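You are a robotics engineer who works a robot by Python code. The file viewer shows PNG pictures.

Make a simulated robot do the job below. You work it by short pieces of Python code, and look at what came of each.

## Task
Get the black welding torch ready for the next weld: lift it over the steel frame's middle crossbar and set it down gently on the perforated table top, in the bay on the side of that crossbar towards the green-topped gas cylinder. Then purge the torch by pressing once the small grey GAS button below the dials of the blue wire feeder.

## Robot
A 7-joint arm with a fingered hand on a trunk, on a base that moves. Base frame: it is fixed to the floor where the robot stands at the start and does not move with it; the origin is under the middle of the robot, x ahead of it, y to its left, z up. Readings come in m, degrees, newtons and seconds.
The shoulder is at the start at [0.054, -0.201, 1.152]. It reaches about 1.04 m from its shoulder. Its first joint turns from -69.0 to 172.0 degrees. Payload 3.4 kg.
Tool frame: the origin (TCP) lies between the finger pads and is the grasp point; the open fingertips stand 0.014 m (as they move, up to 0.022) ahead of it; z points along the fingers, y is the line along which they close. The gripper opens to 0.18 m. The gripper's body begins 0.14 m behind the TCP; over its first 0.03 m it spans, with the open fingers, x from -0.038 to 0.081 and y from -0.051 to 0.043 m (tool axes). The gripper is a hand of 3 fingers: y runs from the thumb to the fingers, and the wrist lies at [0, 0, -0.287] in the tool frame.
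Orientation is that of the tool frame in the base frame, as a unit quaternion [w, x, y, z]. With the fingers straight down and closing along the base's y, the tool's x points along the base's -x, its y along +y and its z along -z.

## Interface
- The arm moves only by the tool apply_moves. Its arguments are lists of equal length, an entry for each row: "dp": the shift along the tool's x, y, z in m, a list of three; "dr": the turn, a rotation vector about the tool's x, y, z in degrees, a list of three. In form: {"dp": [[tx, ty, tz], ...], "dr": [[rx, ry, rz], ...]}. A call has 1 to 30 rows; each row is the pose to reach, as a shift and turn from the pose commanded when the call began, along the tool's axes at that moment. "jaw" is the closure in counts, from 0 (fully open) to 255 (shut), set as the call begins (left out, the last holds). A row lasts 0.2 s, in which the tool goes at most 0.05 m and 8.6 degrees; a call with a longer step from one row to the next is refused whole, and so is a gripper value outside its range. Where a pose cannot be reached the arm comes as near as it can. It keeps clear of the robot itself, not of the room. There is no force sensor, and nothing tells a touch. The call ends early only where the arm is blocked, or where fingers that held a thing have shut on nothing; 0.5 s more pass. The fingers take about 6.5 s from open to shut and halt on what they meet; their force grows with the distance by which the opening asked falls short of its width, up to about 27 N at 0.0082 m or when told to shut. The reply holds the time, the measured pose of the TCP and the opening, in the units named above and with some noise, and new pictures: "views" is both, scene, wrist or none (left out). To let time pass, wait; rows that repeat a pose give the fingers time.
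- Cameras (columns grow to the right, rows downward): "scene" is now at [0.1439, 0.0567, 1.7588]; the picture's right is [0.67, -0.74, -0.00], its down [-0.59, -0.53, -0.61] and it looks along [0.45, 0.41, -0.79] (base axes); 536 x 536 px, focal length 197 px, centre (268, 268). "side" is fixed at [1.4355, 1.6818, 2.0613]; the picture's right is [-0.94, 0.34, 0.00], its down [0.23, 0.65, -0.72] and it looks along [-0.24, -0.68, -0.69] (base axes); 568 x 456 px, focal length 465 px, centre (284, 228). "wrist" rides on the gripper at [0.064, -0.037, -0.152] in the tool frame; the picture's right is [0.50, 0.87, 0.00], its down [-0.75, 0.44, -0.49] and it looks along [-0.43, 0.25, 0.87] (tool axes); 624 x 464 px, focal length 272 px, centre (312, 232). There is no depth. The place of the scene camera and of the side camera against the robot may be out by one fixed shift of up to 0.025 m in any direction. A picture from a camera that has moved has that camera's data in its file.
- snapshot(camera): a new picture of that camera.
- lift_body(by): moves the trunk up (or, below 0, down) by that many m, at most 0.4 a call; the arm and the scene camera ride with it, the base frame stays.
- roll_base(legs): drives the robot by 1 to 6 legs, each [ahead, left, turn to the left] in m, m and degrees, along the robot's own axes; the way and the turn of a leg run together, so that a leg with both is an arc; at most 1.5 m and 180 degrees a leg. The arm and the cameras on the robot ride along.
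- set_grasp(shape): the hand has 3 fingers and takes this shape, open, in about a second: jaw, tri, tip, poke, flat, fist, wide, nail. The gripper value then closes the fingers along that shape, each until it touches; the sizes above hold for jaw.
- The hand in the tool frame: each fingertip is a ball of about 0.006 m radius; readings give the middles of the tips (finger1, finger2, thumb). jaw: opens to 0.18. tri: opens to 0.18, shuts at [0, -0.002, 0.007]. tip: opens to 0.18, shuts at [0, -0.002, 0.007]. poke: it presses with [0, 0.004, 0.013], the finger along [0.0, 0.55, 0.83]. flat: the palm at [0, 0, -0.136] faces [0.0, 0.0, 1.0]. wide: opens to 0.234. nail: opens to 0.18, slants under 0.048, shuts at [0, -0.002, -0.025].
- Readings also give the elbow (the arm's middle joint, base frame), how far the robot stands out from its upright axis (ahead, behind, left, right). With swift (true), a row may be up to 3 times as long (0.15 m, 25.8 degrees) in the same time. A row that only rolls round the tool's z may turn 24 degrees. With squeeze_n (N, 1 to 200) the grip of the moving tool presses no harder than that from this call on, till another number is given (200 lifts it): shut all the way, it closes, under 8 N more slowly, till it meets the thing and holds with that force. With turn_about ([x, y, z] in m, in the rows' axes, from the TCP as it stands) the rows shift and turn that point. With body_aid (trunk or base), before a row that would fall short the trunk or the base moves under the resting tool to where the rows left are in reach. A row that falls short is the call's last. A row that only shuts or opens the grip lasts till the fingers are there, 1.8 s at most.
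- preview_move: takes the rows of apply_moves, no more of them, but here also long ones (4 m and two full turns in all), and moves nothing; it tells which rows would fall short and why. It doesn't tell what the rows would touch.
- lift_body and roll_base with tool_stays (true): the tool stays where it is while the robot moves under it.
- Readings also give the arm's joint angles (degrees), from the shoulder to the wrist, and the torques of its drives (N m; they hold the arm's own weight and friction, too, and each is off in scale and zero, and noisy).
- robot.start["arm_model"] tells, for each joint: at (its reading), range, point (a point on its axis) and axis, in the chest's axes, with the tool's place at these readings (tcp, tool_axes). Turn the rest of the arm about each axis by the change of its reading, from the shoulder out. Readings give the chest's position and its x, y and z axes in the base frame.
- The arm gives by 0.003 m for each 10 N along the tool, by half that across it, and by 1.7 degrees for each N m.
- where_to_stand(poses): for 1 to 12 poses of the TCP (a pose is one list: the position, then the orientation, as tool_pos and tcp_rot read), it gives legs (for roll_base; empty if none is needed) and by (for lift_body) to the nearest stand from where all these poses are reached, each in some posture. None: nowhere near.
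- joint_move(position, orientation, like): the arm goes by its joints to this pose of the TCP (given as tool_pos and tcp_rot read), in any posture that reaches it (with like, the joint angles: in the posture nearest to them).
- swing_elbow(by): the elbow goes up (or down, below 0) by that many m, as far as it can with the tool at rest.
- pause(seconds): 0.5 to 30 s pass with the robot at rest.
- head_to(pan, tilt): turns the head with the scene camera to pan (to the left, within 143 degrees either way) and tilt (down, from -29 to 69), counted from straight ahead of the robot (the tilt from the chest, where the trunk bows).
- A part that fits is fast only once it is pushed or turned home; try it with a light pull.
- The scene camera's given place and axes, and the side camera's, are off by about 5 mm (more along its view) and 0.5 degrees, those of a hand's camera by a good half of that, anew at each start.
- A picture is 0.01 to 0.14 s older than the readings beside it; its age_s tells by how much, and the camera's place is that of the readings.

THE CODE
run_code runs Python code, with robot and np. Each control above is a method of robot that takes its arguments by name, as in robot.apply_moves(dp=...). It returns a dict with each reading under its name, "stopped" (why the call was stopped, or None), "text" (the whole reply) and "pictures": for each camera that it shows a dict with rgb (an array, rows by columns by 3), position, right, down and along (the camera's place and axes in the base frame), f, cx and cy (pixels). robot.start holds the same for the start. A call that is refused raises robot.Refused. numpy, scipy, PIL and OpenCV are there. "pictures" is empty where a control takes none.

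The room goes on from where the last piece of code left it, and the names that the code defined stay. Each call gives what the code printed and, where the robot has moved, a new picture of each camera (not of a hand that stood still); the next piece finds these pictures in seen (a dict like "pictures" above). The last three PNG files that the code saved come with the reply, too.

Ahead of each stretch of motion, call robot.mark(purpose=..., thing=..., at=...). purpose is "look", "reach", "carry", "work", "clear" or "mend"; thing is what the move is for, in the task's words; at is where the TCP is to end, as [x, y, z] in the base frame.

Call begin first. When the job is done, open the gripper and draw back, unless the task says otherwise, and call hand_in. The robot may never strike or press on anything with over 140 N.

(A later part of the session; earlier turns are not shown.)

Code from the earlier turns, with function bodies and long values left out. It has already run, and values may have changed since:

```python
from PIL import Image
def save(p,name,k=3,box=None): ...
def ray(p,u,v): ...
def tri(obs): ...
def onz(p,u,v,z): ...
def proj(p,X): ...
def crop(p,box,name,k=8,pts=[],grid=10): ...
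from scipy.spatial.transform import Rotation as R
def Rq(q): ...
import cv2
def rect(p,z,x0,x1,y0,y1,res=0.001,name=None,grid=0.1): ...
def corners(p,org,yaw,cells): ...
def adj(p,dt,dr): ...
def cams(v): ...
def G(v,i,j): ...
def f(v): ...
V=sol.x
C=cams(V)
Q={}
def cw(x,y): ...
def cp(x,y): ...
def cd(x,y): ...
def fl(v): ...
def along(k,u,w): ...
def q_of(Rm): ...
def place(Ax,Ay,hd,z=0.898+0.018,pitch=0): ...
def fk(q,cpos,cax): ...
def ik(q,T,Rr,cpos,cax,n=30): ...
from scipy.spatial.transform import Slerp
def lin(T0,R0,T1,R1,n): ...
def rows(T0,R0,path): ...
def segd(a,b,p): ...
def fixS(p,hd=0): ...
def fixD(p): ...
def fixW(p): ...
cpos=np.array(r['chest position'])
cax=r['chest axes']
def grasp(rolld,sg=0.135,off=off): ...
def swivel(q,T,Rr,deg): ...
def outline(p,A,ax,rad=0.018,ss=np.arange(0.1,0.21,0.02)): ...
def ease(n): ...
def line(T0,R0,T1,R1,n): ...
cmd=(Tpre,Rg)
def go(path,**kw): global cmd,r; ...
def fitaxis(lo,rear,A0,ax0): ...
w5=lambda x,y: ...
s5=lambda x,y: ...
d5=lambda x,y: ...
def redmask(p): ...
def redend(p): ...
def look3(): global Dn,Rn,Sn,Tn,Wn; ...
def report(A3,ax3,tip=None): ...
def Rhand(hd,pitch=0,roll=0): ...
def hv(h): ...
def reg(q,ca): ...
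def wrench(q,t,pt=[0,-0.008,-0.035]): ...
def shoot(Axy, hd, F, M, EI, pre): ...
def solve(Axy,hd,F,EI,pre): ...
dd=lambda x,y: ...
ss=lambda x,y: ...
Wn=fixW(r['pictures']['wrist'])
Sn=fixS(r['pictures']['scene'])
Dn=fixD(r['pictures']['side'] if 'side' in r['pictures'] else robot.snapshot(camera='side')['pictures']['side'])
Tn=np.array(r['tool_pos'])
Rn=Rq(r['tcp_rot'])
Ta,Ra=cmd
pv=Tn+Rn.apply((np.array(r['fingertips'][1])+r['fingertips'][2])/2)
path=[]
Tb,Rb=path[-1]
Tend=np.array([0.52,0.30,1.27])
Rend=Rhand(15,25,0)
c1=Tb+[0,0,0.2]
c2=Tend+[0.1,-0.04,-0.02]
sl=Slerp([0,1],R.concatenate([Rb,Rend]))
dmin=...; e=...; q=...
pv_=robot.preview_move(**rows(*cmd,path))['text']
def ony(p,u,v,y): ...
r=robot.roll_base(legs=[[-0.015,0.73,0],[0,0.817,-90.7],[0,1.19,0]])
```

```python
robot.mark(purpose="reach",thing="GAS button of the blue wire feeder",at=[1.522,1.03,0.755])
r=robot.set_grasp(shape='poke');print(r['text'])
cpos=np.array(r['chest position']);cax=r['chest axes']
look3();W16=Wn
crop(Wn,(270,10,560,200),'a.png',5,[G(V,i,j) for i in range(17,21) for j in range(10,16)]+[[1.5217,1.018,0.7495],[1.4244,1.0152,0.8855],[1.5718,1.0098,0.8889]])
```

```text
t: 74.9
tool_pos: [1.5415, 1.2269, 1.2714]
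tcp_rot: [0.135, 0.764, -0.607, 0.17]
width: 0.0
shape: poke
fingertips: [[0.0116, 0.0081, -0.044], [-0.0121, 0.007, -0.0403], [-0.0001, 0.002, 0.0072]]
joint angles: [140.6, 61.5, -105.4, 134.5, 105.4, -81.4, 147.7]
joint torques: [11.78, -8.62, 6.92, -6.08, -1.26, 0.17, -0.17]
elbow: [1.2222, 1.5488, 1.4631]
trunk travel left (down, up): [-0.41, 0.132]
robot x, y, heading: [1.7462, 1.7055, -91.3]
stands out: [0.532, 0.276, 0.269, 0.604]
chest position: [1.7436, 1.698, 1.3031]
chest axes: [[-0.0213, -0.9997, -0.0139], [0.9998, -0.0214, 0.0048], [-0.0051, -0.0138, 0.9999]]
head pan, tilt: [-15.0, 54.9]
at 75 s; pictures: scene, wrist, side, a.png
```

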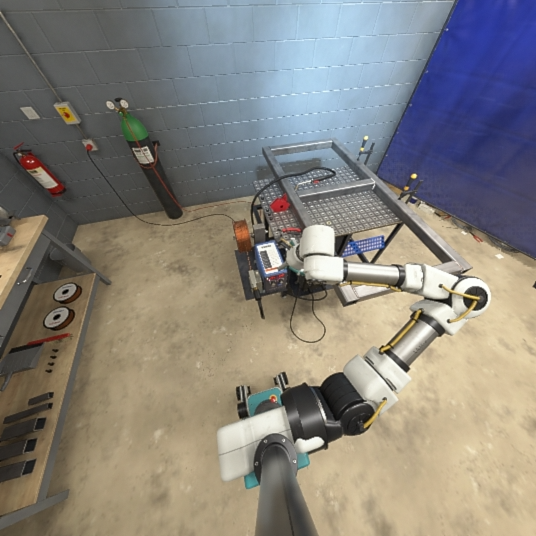

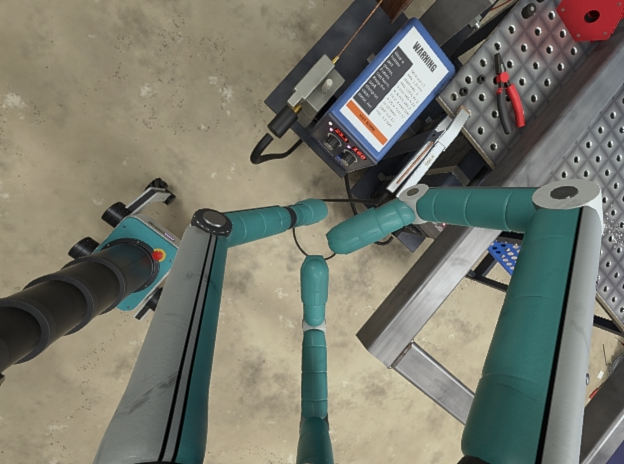

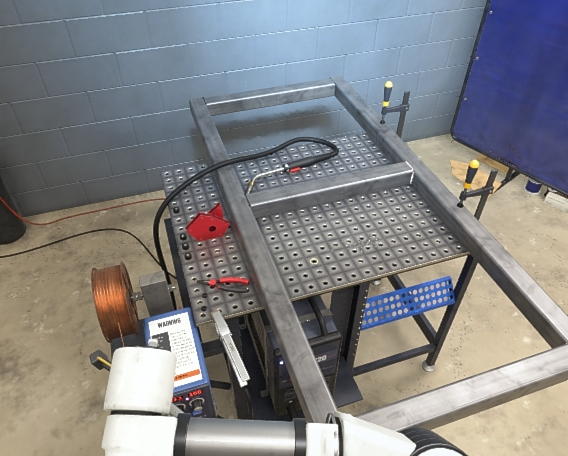

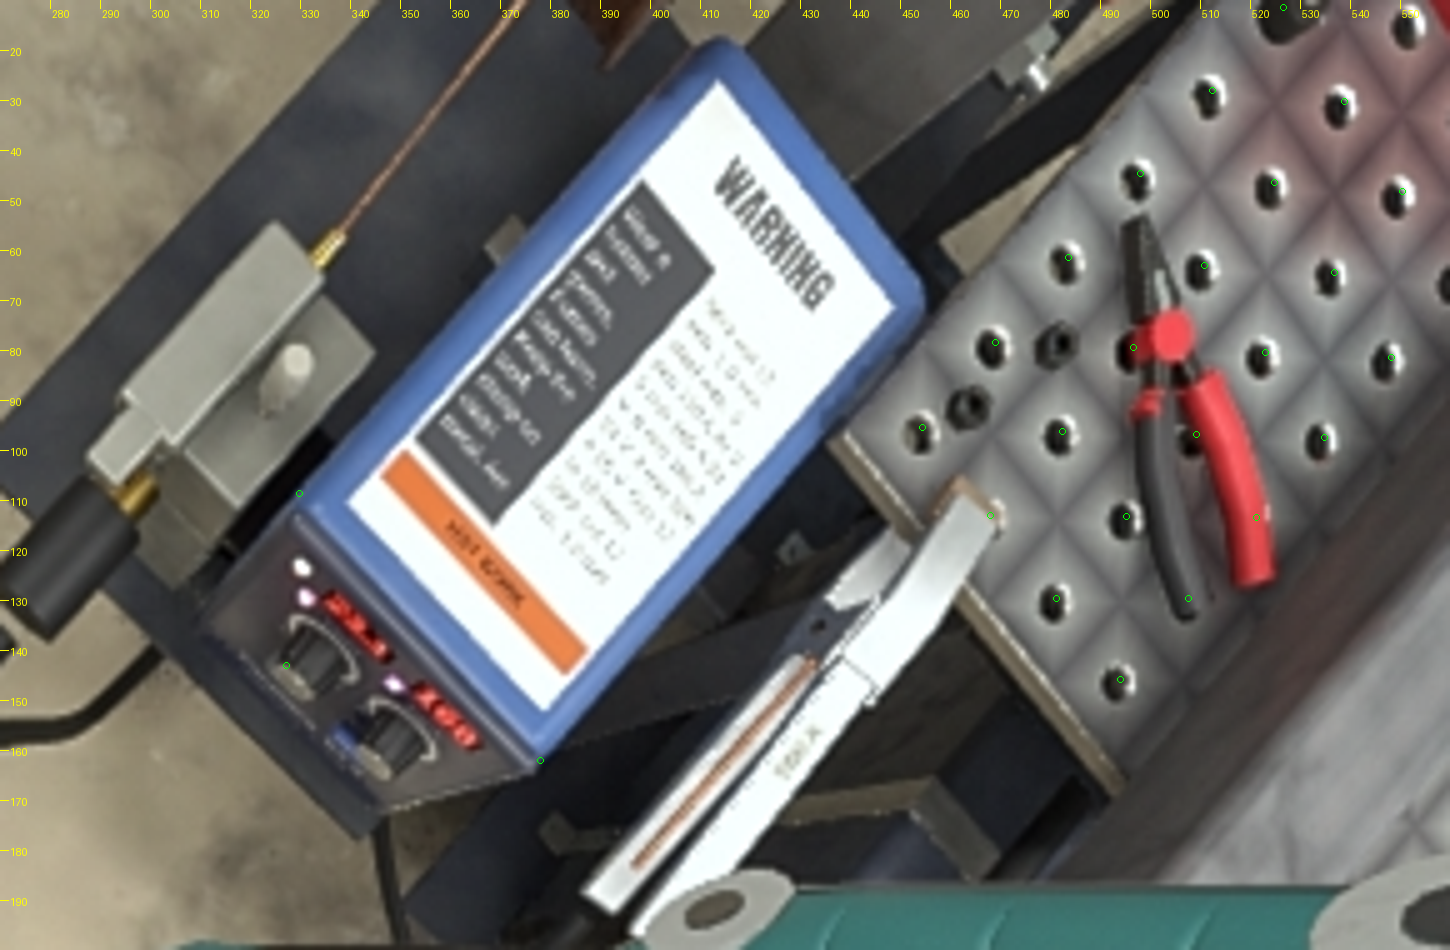

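```python
w=lambda x,y:(W16,270+x/5,10+y/5); d0=lambda x,y:(C['D'],140+x/14,370+y/14)
S16=fixS(seen['scene'],-91)
for nm,o in (('led',[w(301,567),d0(315,462)]),('p1',[w(306,597),d0(388,498)]),('p2',[w(395,683),d0(661,405)]),
 ('knobL face',[w(291,680),d0(550,628)]),('knobR face',[w(375,762),d0(815,542)]),('blue',[w(340,730),d0(742,610)]),
 ('tray corner',[w(358,837),d0(1100,755)]),('panel bottom R',[w(385,808),d0(1050,650)]),
 ('brass',[w(135,495),(C['D'],418/3,1278/3)]),('conn end',[w(25,610),(C['D'],425/3,1355/3)]),
 ('hose apex',[(W16,254,160),(S16,790/3,953/3)])):
    print(nm,*tri(o))
Bt=np.array([1.5217,1.018,0.7495])
for yaw,p in ((0,20),(10,20),(10,25)):
    Rr=Rhand(0+yaw,0,90-p);Tt=Bt+[0,0.006,0]-Rr.apply([0,0.002,0.007])
    print(yaw,p,'z',Rr.apply([0,0,1]),'cam',Tt+Rr.apply([0.064,-0.037,-0.152]),'knuckle',Tt+Rr.apply([0.075,0.043,-0.07]))
    q=np.array(r['joint angles']);cur=(Tn,Rn)
    for tg in ((Tt+[0,0.09,0.02],Rr),(Tt,Rr)):
        for T_,R_ in lin(*cur,*tg,12): q,e,P=ik(q,T_,R_,cpos,cax)
        cur=tg;print('   ',q.round(0),round(e,4),P[3].round(3),P[5].round(3))
```

```text
led [1.5527 1.027  0.8793] [0.0002 0.0002]
p1 [1.5425 1.0262 0.8567] [0.0006 0.0006]
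p2 [1.4897 1.0259 0.8578] [0.0005 0.0005]
knobL face [1.5208 1.044  0.8199] [0.0004 0.0004]
knobR face [1.4682 1.0459 0.8242] [0.0002 0.0002]
blue [1.4852 1.0346 0.7852] [0.0008 0.0008]
tray corner [1.4229 1.0379 0.6782] [0.0007 0.0007]
panel bottom R [1.4274 1.0231 0.7031] [0.0017 0.0017]
brass [1.6277 1.0278 0.801 ] [0.0019 0.0019]
conn end [1.6304 1.1006 0.8051] [0.001 0.001]
hose apex [1.6243 1.1718 0.6781] [0.0123 0.0123]
0 20 z [ 0.     -0.9397 -0.342 ] cam [1.5857 1.1867 0.7672] knuckle [1.5967 1.0823 0.8144]
    [  69.   38. -147.   94.  -35.  -75.  151.] 0.0001 [1.315 1.411 1.161] [1.522 1.391 0.868]
    [  69.   32. -145.   78.  -31.  -63.  156.] 0.0 [1.351 1.388 1.153] [1.522 1.301 0.848]
10 20 z [ 0.1632 -0.9254 -0.342 ] cam [1.5565 1.1954 0.7672] knuckle [1.5854 1.0945 0.8144]
    [  70.   43. -147.   91.  -48.  -65.  154.] 0.0001 [1.291 1.427 1.174] [1.474 1.387 0.868]
    [  69.   36. -145.   74.  -47.  -55.  163.] 0.0 [1.331 1.398 1.161] [1.474 1.297 0.848]
10 25 z [ 0.1574 -0.8925 -0.4226] cam [1.5568 1.1933 0.7814] knuckle [1.5865 1.0887 0.8192]
    [  72.   45. -145.   94.  -45.  -59.  150.] 0.0 [1.279 1.432 1.187] [1.475 1.377 0.892]
    [  71.   38. -143.   77.  -45.  -48.  158.] 0.0 [1.319 1.401 1.174] [1.475 1.287 0.872]
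at 75 s; pictures: none, as the robot has not moved
```

```python
Bt=np.array([1.521,1.031,0.778])
Rr=Rhand(10,0,70);tipc=np.array([0,0.002,0.0072])
Tt=Bt+[0,0.006,0]-Rr.apply(tipc);Tq=Tt+[-0.012,0.10,0.015]
qa=np.array(r['joint angles'])
qb,e,P=ik([70,43,-140,91,-48,-65,154],Tq,Rr,cpos,cax)
for sw in (0,-25,-50):
    q1=swivel(qb,Tq,Rr,sw);q2,e,P=ik(q1,Tt,Rr,cpos,cax);print(sw,q1.round(0),q2.round(0),e,P[3])
qb=swivel(qb,Tq,Rr,-15)
for t in np.linspace(0,1,9):
    p,Rc,P,_=fk(qa+(qb-qa)*t,cpos,cax);print(p.round(3),P[5].round(3),P[3].round(3))
cmd=(Tn,Rn)
print(np.degrees((Rr*Rn.inv()).magnitude()))
path=line(Tn,Rn,Tq,Rr,18)
print(robot.preview_move(**rows(*cmd,path+[(Tt,Rr)]))['text'])
q=qa.copy()
for T_,R_ in path[1::2]: q,e,P=ik(q,T_,R_,cpos,cax);print(q.round(0),P[3].round(3))
```

```text
0 [  71.   49. -145.   97.  -52.  -64.  150.] [  71.   40. -142.   81.  -48.  -54.  157.] 1.078540548270183e-06 [1.3051 1.4118 1.1767]
-25 [  59.   55. -127.   96.  -57.  -57.  144.] [  61.   46. -124.   81.  -53.  -48.  149.] 1.5040791269264275e-06 [1.2829 1.4509 1.1456]
-50 [  45.   58. -109.   96.  -60.  -50.  138.] [  50.   49. -106.   80.  -58.  -41.  142.] 2.2807402757049336e-06 [1.273  1.4886 1.1137]
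[1.545 1.231 1.272] [1.518 1.35  1.532] [1.219 1.551 1.458]
[1.501 1.141 1.244] [1.506 1.293 1.487] [1.222 1.522 1.434]
[1.454 1.07  1.204] [1.496 1.249 1.425] [1.225 1.497 1.405]
[1.413 1.02  1.158] [1.49  1.221 1.348] [1.228 1.477 1.371]
[1.389 0.992 1.105] [1.487 1.213 1.26 ] [1.232 1.464 1.333]
[1.388 0.984 1.044] [1.485 1.226 1.164] [1.235 1.457 1.293]
[1.411 1.003 0.971] [1.482 1.264 1.067] [1.239 1.457 1.251]
[1.454 1.053 0.886] [1.475 1.326 0.973] [1.243 1.465 1.21 ]
[1.508 1.144 0.794] [1.461 1.41  0.892] [1.247 1.481 1.17 ]
96.48269567279179
would fall short: row 4, 5, 6, 7, 8, 9, 10, 11, 12, 13, 14, 15, 16, 17, 18, 19 (row 4: joint 4 at its end (1 is at the shoulder); short by 0.016 m and 3.0 degrees; another posture of the arm reaches the last pose; with body_aid the robot looks for a place from which the rows are in reach)
fingertips at the last pose, as now bent (base frame): [[1.525, 1.083, 0.801], [1.502, 1.076, 0.799], [1.521, 1.035, 0.777]]
[ 137.   63. -109.  139.   96.  -79.  145.] [1.213 1.549 1.442]
[ 132.   65. -114.  144.   80.  -76.  144.] [1.206 1.543 1.419]
[ 124.   67. -123.  144.   56.  -74.  142.] [1.2   1.536 1.385]
[ 113.   66. -133.  144.   28.  -72.  140.] [1.198 1.523 1.348]
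[ 101.   64. -141.  142.    1.  -69.  140.] [1.204 1.507 1.311]
[  91.   61. -145.  131.  -20.  -66.  142.] [1.214 1.49  1.278]
[  83.   56. -147.  118.  -35.  -64.  145.] [1.23  1.472 1.244]
[  76.   52. -147.  106.  -45.  -65.  149.] [1.249 1.456 1.214]
[  72.   48. -147.   97.  -51.  -65.  151.] [1.265 1.447 1.189]
at 75 s; pictures: scene, wrist, side
```

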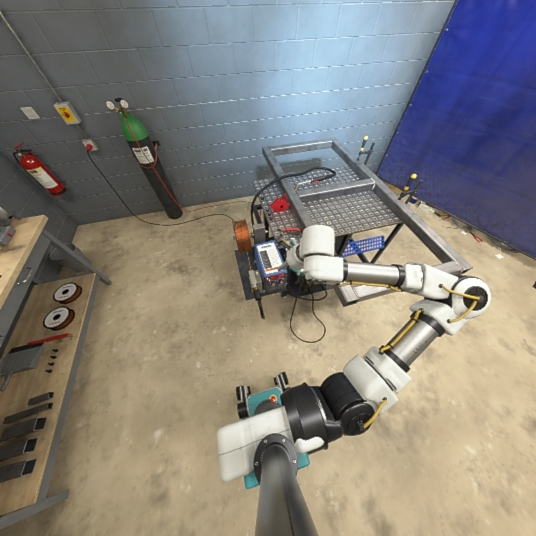

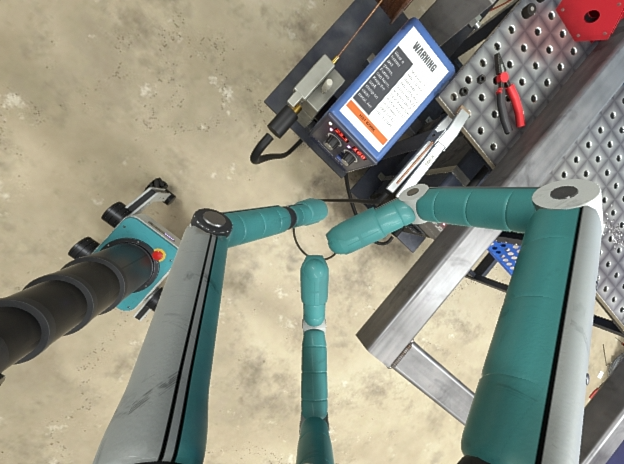

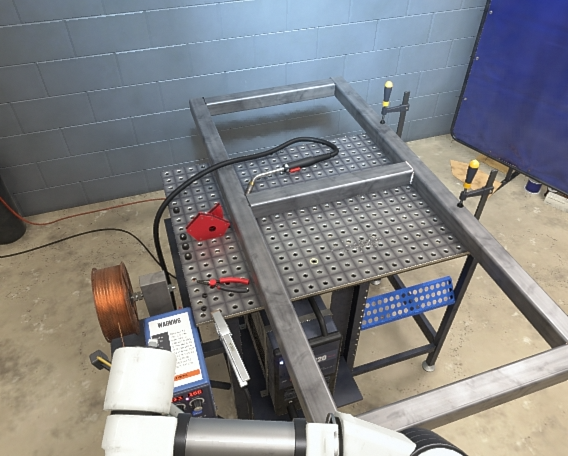

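```python
sl=Slerp([0,1],R.concatenate([Rn,Rr]))
path=[]
for t in ease(20):
    t=min(t,1);a=1-(1-t)**3
    path.append((Tn+(Tq-Tn)*[t,a,t],sl(t**1.4)))
q=qa.copy()
for T_,R_ in path[1::2]: q,e,P=ik(q,T_,R_,cpos,cax);print(q.round(0),P[3].round(3))
pv_=robot.preview_move(**rows(*cmd,path+[(Tt,Rr)]))['text'];print(pv_)
if pv_.startswith('every'):
    robot.mark(purpose="reach",thing="GAS button of the blue wire feeder",at=Tt.round(3).tolist())
    go(path);look3();W17=Wn
    crop(Wn,(200,80,480,300),'a.png',5,[Bt,[1.5527,1.027,0.8793],[1.5425,1.0262,0.8567],[1.4897,1.0259,0.8578],Tn+Rn.apply(r['fingertips'][2])])
```

```text
[ 137.   62. -108.  135.   99.  -78.  146.] [1.216 1.544 1.445]
[ 133.   62. -112.  138.   89.  -75.  145.] [1.214 1.534 1.429]
[ 127.   63. -118.  141.   73.  -71.  145.] [1.212 1.522 1.408]
[ 119.   63. -125.  142.   53.  -68.  144.] [1.211 1.509 1.38 ]
[ 109.   62. -132.  141.   29.  -66.  144.] [1.212 1.497 1.346]
[  99.   61. -138.  136.    6.  -64.  144.] [1.216 1.486 1.309]
[  90.   58. -142.  127.  -15.  -63.  145.] [1.224 1.475 1.273]
[  82.   55. -145.  116.  -32.  -63.  147.] [1.236 1.464 1.241]
[  76.   51. -146.  106.  -43.  -64.  150.] [1.251 1.453 1.213]
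[  72.   48. -147.   97.  -51.  -65.  151.] [1.265 1.447 1.189]
every row is in reach
fingertips at the last pose, as now bent (base frame): [[1.525, 1.083, 0.801], [1.502, 1.076, 0.799], [1.521, 1.035, 0.777]]
t: 80.0
tool_pos: [1.508, 1.143, 0.7901]
tcp_rot: [0.572, 0.816, 0.072, 0.051]
width: 0.0
shape: poke
fingertips: [[0.0143, 0.0078, -0.0458], [-0.0142, 0.0078, -0.0455], [0.0, -0.0006, 0.0066]]
joint angles: [53.8, 56.2, -120.7, 95.7, -58.2, -54.8, 141.5]
joint torques: [13.06, 6.44, 5.15, 1.76, -0.27, -0.54, -0.17]
elbow: [1.2393, 1.5118, 1.151]
joints allow a turn about the tool's z of: [30.0, -320.0]
trunk travel left (down, up): [-0.41, 0.132]
robot x, y, heading: [1.7462, 1.7055, -91.3]
stands out: [0.581, 0.276, 0.269, 0.594]
chest position: [1.7432, 1.6979, 1.3034]
chest axes: [[-0.0213, -0.9997, -0.0139], [0.9998, -0.0213, 0.005], [-0.0053, -0.0138, 0.9999]]
head pan, tilt: [-15.0, 54.9]
stopped None err [ 0.0003 -0.0013 -0.0035] [-0.0542 -0.0598  0.1195]
at 80 s; pictures: scene, wrist, side, a.png
```

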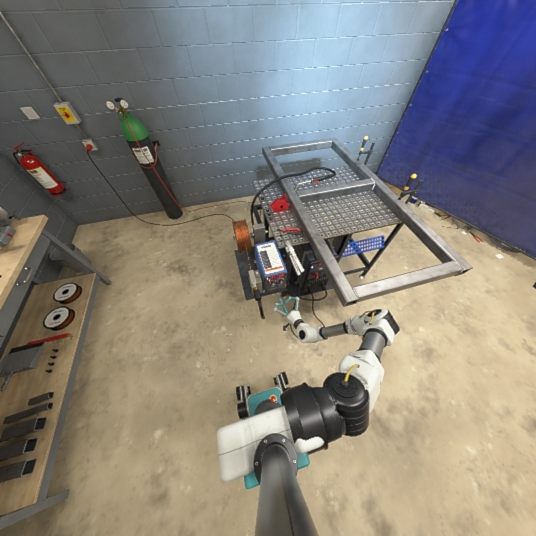

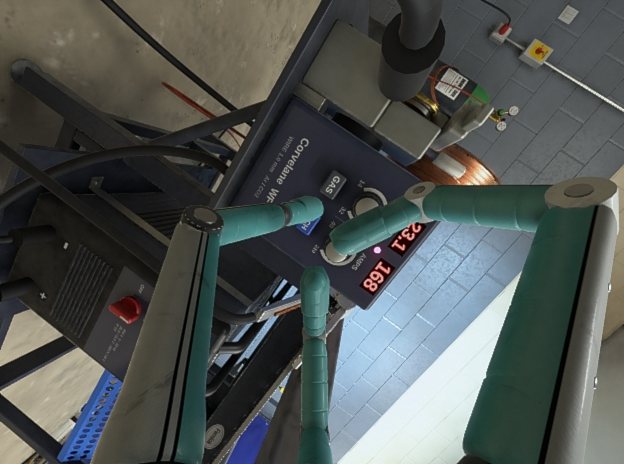

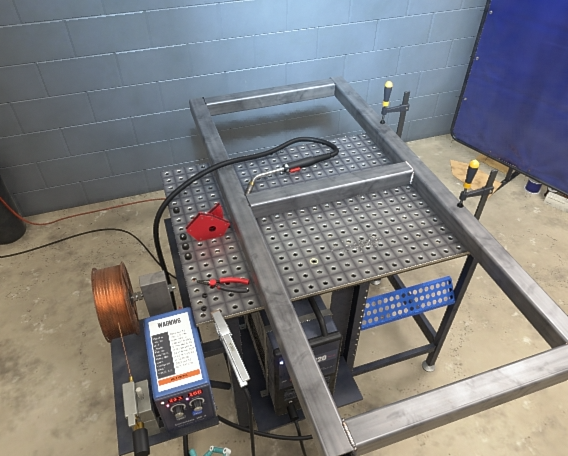

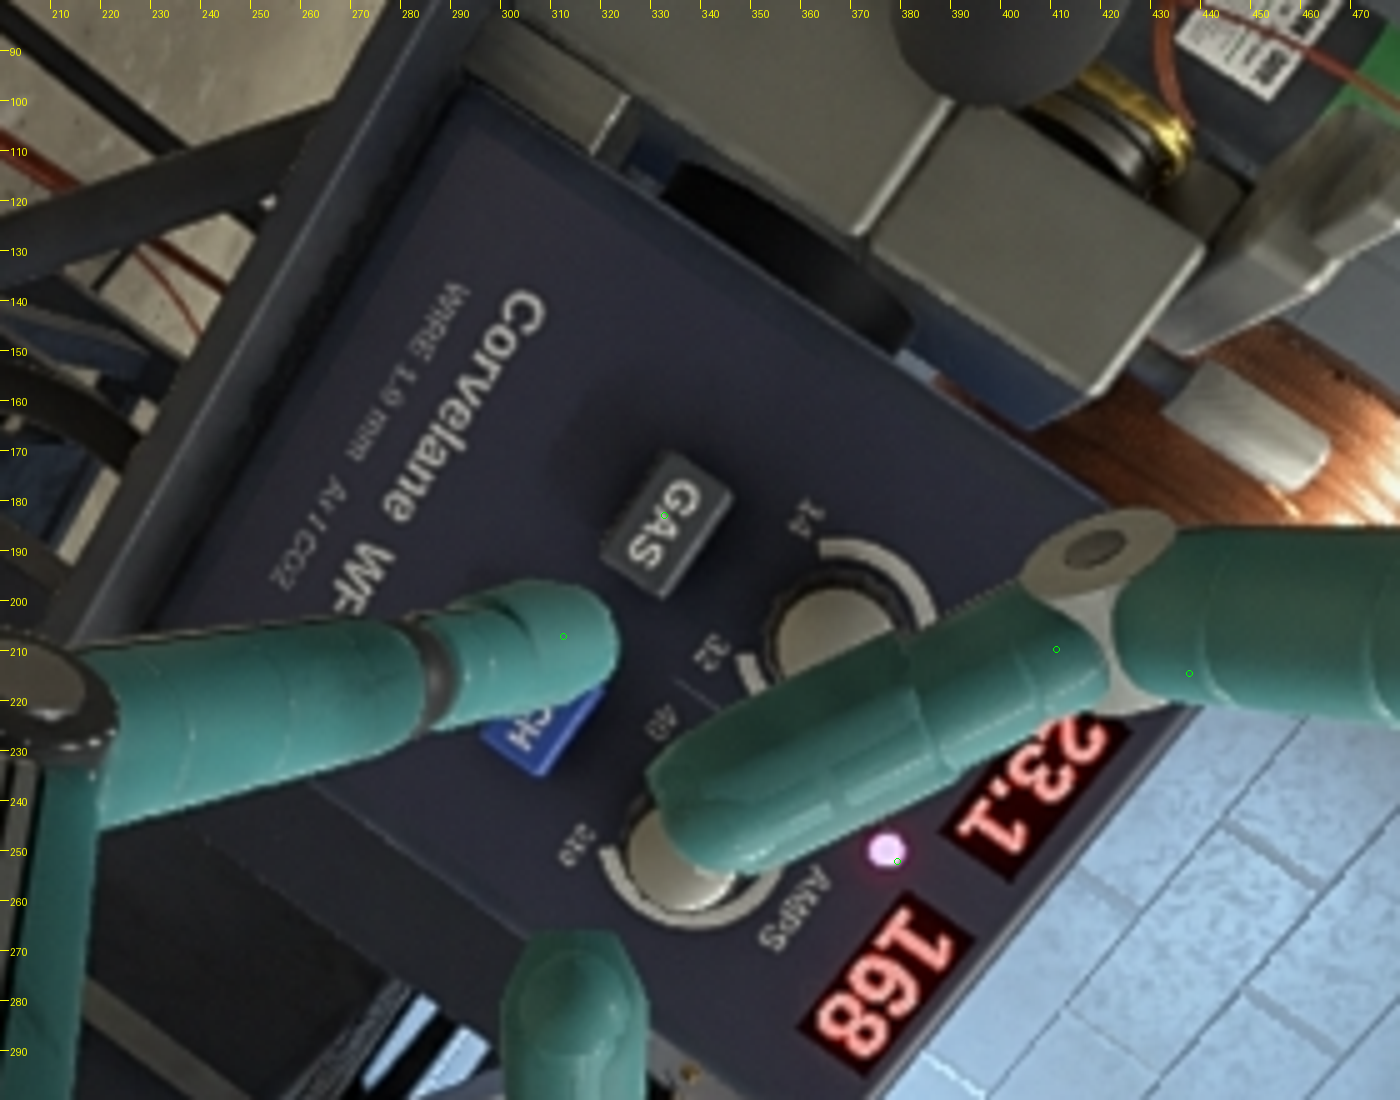

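```python
w7=lambda x,y:(W17,200+x/5,80+y/5)
print('p2',tri([w7(886,850),w(395,683),d0(661,405)]))
print('knobR',tri([w7(680,858),w(375,762),d0(815,542)]),'knobL',tri([w7(833,643),w(291,680),d0(550,628)]))
print('gas',tri([w7(665,525),d0(580,668)]),'inch corner',tri([w7(540,775),d0(868,570)]))
print('gas corners',[ony(*w7(*c),1.033) for c in ((675,452),(733,495),(661,597),(601,555))])
D17=Dn
crop(Dn,(160,392,215,432),'b.png',24,[ony(*w7(*c),1.033) for c in ((675,452),(733,495),(661,597),(601,555),(540,775),(482,733))])
Bt=ony(*w7(667,525),1.033);print(Bt)
tipc=np.array(r['fingertips'][2])
Tt=Bt+[0,0.006,0]-Rr.apply(tipc)
robot.mark(purpose="reach",thing="GAS button of the blue wire feeder",at=Tt.round(3).tolist())
go(line(*cmd,Tt+[0,0.022,0.002],Rr,7));look3();W18=Wn
crop(Wn,(240,120,440,300),'a.png',6,[Bt,Tn+Rn.apply(r['fingertips'][2])])
print(Tn+Rn.apply(r['fingertips']))
```

```text
p2 (array([1.4897, 1.0245, 0.8548]), array([0.0003, 0.0007, 0.0005]))
knobR (array([1.468 , 1.0444, 0.8205]), array([0.0003, 0.0007, 0.0004])) knobL (array([1.5206, 1.0439, 0.8198]), array([0.0004, 0.0006, 0.0003]))
gas (array([1.5192, 1.0331, 0.7794]), array([0.0004, 0.0004])) inch corner (array([1.4615, 1.0359, 0.7869]), array([0.0015, 0.0015]))
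gas corners [array([1.5325, 1.033 , 0.773 ]), array([1.532 , 1.033 , 0.7873]), array([1.5074, 1.033 , 0.7869]), array([1.5074, 1.033 , 0.772 ])]
[1.5199 1.033  0.7798]
t: 81.9
tool_pos: [1.5183, 1.0659, 0.7837]
tcp_rot: [0.572, 0.816, 0.072, 0.052]
width: 0.0
shape: poke
fingertips: [[0.0143, 0.0078, -0.0458], [-0.0142, 0.0078, -0.0455], [0.0, -0.0006, 0.0066]]
joint angles: [57.5, 49.4, -119.5, 85.4, -54.7, -48.3, 144.6]
joint torques: [15.86, 4.57, 5.61, 0.78, -0.12, -0.54, -0.2]
elbow: [1.2685, 1.468, 1.1415]
joints allow a turn about the tool's z of: [30.0, -330.0]
trunk travel left (down, up): [-0.41, 0.132]
robot x, y, heading: [1.7462, 1.7055, -91.3]
stands out: [0.659, 0.276, 0.269, 0.563]
chest position: [1.7432, 1.6955, 1.3047]
chest axes: [[-0.0213, -0.9997, -0.0145], [0.9998, -0.0214, 0.0048], [-0.0051, -0.0144, 0.9999]]
head pan, tilt: [-15.0, 54.9]
stopped None err [-0.0006 -0.001  -0.0009] [-0.046  -0.1533  0.185 ]
[[1.5252 1.1082 0.8067]
 [1.4972 1.1029 0.8065]
 [1.5194 1.06   0.7809]]
at 82 s; pictures: scene, wrist, side, b.png, a.png
```

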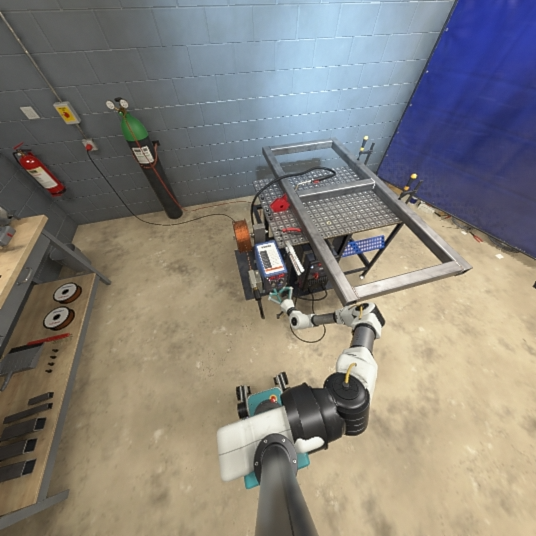

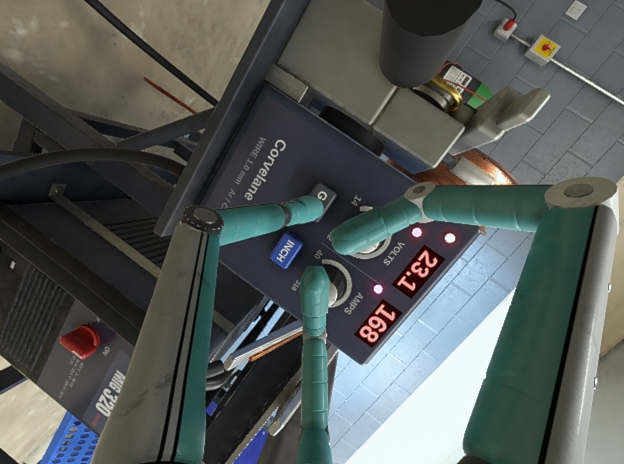

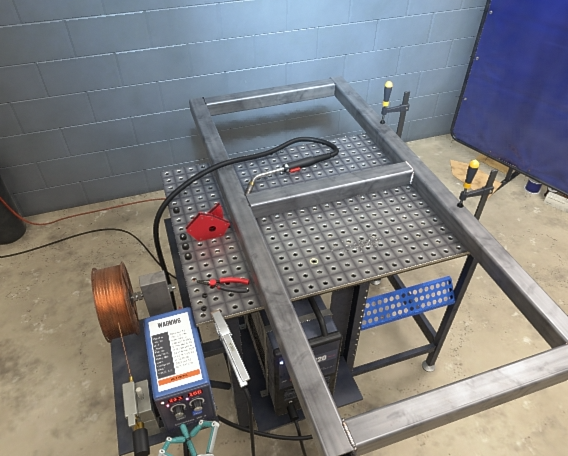

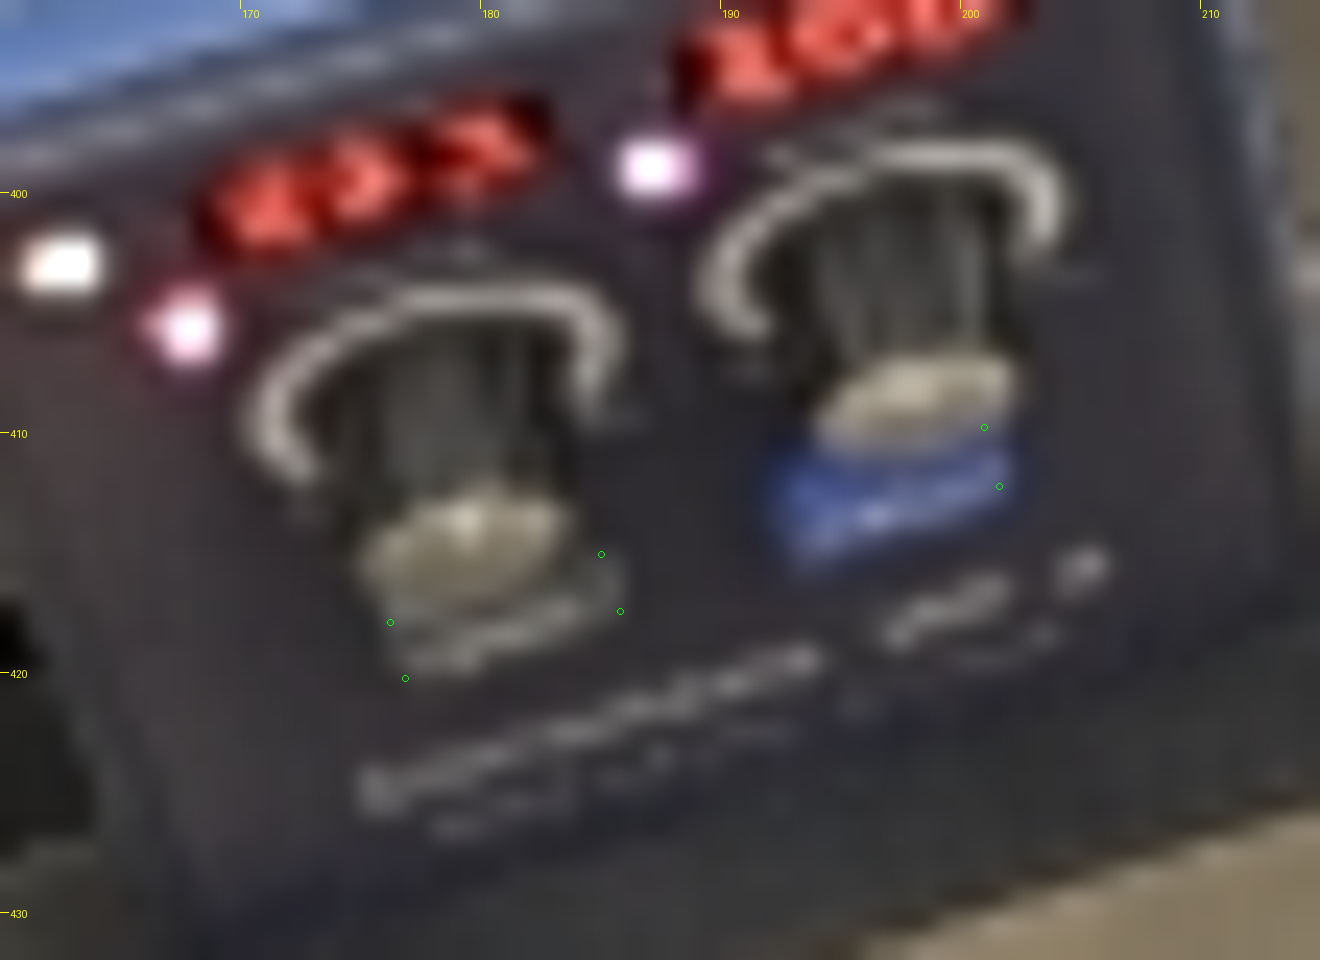

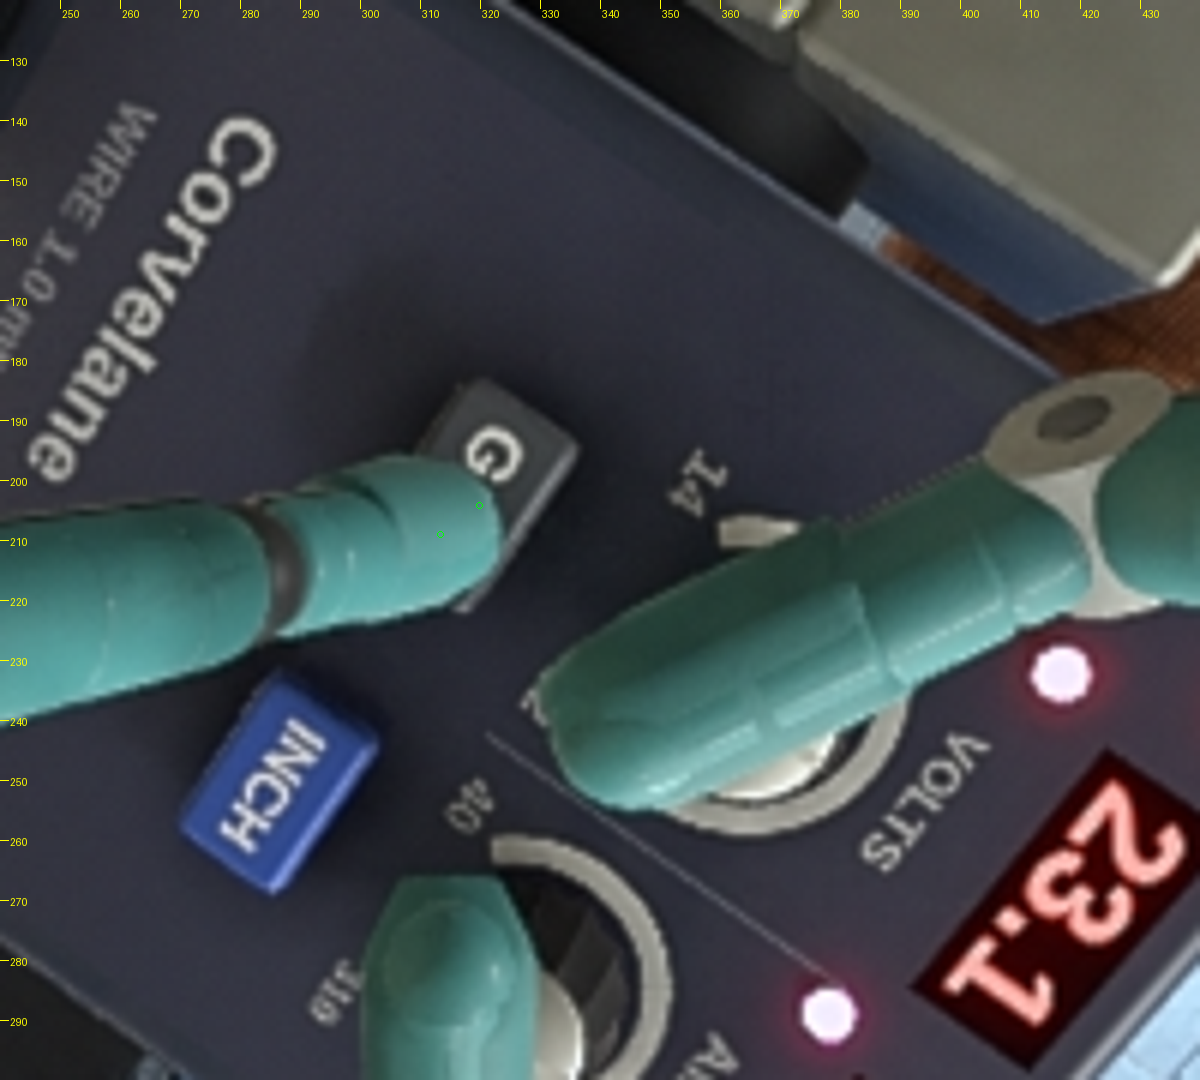

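```python
w8=lambda x,y:(W18,240+x/6,120+y/6)
print([ony(*w8(*c),1.033) for c in ((478,378),(578,447),(463,612))], tri([w8(829,1014),w7(886,850)]))
r18=r;S18=Sn
Tpress=Tt+[0.0005,-0.0062,0.0008]
robot.mark(purpose="work",thing="GAS button of the blue wire feeder",at=Tpress.round(3).tolist())
go(line(*cmd,Tpress,Rr,7),views='both')
W19=fixW(r['pictures']['wrist']);S19=r['pictures']['scene'];Tn=np.array(r['tool_pos']);Rn=Rq(r['tcp_rot'])
print(Tn+Rn.apply(r['fingertips']))
print(wrench(r['joint angles'],r['joint torques'],tipc)-wrench(r18['joint angles'],r18['joint torques'],tipc))
crop(W19,(240,120,480,340),'a.png',5,[Bt,Tn+Rn.apply(r['fingertips'][2])]+[ony(*w8(*c),1.033) for c in ((478,378),(578,447),(463,612),(274,893),(378,740))])
```

```text
[array([1.5325, 1.033 , 0.7711]), array([1.5325, 1.033 , 0.7857]), array([1.5078, 1.033 , 0.7855])] (array([1.4881, 1.0158, 0.8558]), array([0.0005, 0.0005]))
t: 83.6
tool_pos: [1.5186, 1.0426, 0.7832]
tcp_rot: [0.57, 0.817, 0.072, 0.051]
width: 0.0
shape: poke
fingertips: [[0.0143, 0.0078, -0.0458], [-0.0142, 0.0078, -0.0455], [0.0, -0.0006, 0.0066]]
joint angles: [57.8, 47.7, -118.1, 81.8, -54.6, -45.4, 145.6]
joint torques: [20.74, 3.71, 9.67, -1.7, 0.46, -1.46, -0.18]
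elbow: [1.2774, 1.4632, 1.1399]
joints allow a turn about the tool's z of: [30.0, -330.0]
trunk travel left (down, up): [-0.41, 0.132]
robot x, y, heading: [1.7461, 1.7056, -91.3]
stands out: [0.681, 0.276, 0.269, 0.554]
chest position: [1.7428, 1.6981, 1.3043]
chest axes: [[-0.0215, -0.9997, -0.0133], [0.9998, -0.0216, 0.0049], [-0.0052, -0.0132, 0.9999]]
head pan, tilt: [-15.0, 54.9]
stopped None err [-0.0008  0.0039 -0.0002] [ 0.1983 -0.0378  0.1229]
[[1.5256 1.0848 0.8063]
 [1.4976 1.0795 0.8062]
 [1.5197 1.0367 0.7804]]
[-1.01  9.79  0.56 -0.01 -0.05  0.22]
at 84 s; pictures: scene, wrist, side, a.png
```

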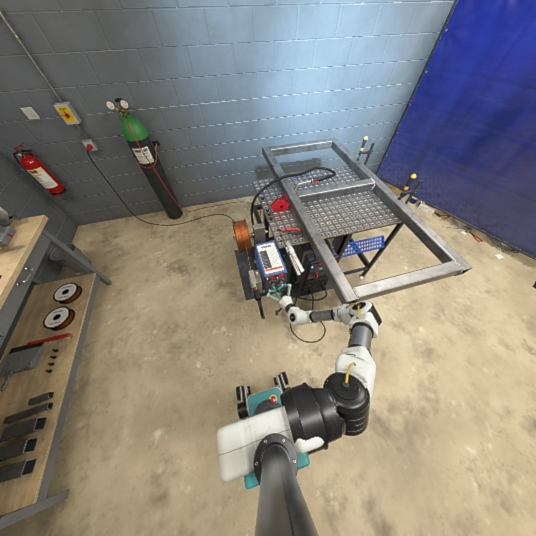

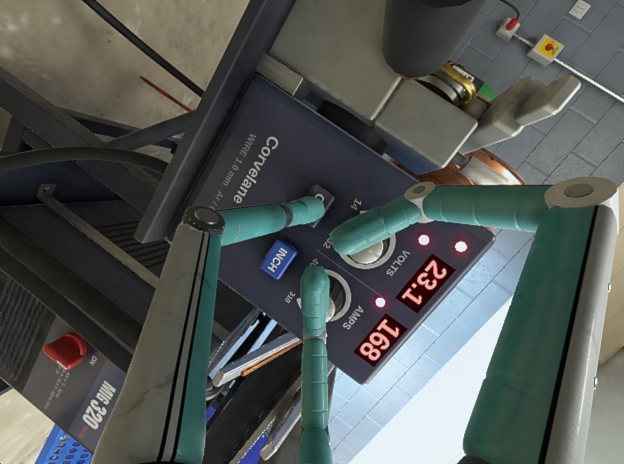

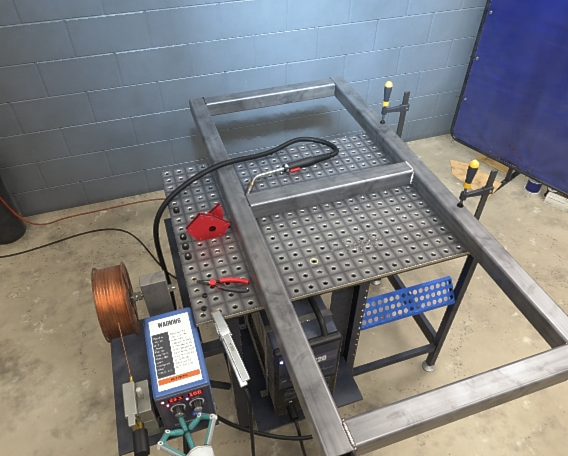

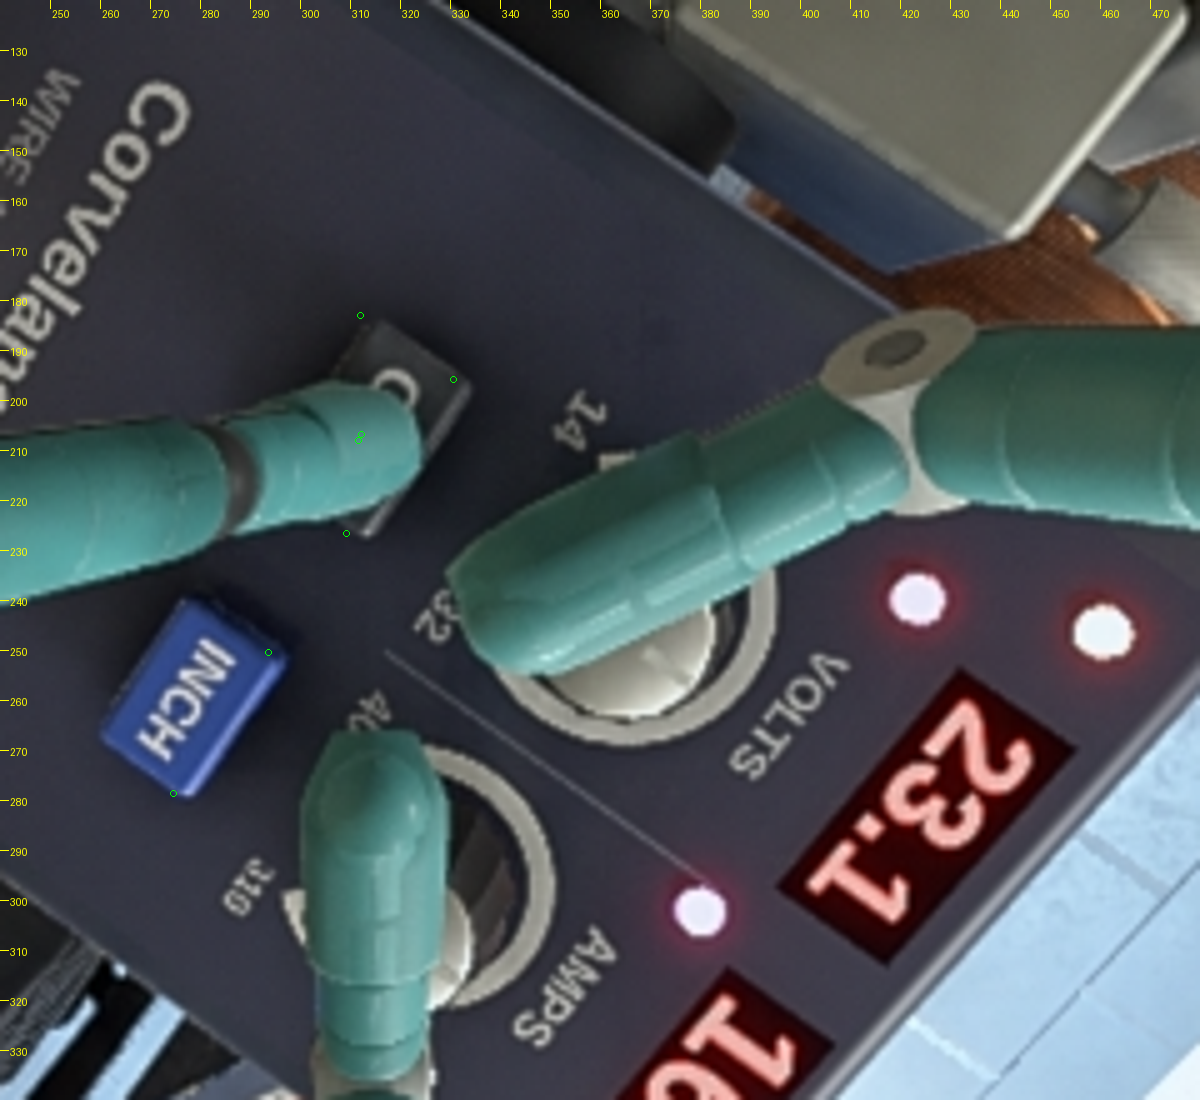

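```python
D19=fixD(seen['side'])
def recty(p,y,x0=1.42,x1=1.58,z0=0.71,z1=0.90,res=0.0002):
    X,Z=np.meshgrid(np.arange(x1,x0,-res),np.arange(z1,z0,-res))
    d=np.stack([X,np.full_like(X,y),Z],-1)-p['position'];zz=d@p['along']
    return cv2.remap(p['rgb'],(p['cx']+p['f']*(d@p['right'])/zz-.5).astype('f4'),(p['cy']+p['f']*(d@p['down'])/zz-.5).astype('f4'),cv2.INTER_CUBIC)
a=recty(W18,1.033);b=recty(W19,1.033)
def shift(x0,x1,z0,z1):
    c0,c1=int((1.58-x1)/.0002),int((1.58-x0)/.0002);r0,r1=int((.9-z1)/.0002),int((.9-z0)/.0002)
    m=cv2.matchTemplate(b[r0-25:r1+25,c0-25:c1+25],a[r0:r1,c0:c1],cv2.TM_CCOEFF_NORMED);i,j=np.unravel_index(m.argmax(),m.shape);return -(j-25)*.2,-(i-25)*.2,round(float(m.max()),2)
print('inch',shift(1.463,1.485,0.773,0.785),'gas',shift(1.526,1.536,0.776,0.789))
Image.fromarray(np.hstack([a[400:750],b[400:750]])).save('a.png')
im=np.hstack([D17['rgb'][400:428,168:208],D19['rgb'][400:428,168:208]]);Image.fromarray(im).resize((1600,560),Image.BICUBIC).save('b.png')
im=np.hstack([S18['rgb'][92:116,102:134],seen['scene']['rgb'][92:116,102:134]]);Image.fromarray(im).resize((1536,576),Image.BICUBIC).save('c.png')
```

```text
inch (np.float64(0.6000000000000001), np.float64(2.2), 0.97) gas (np.float64(0.6000000000000001), np.float64(2.4000000000000004), 0.97)
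at 84 s; pictures: a.png, b.png, c.png
```

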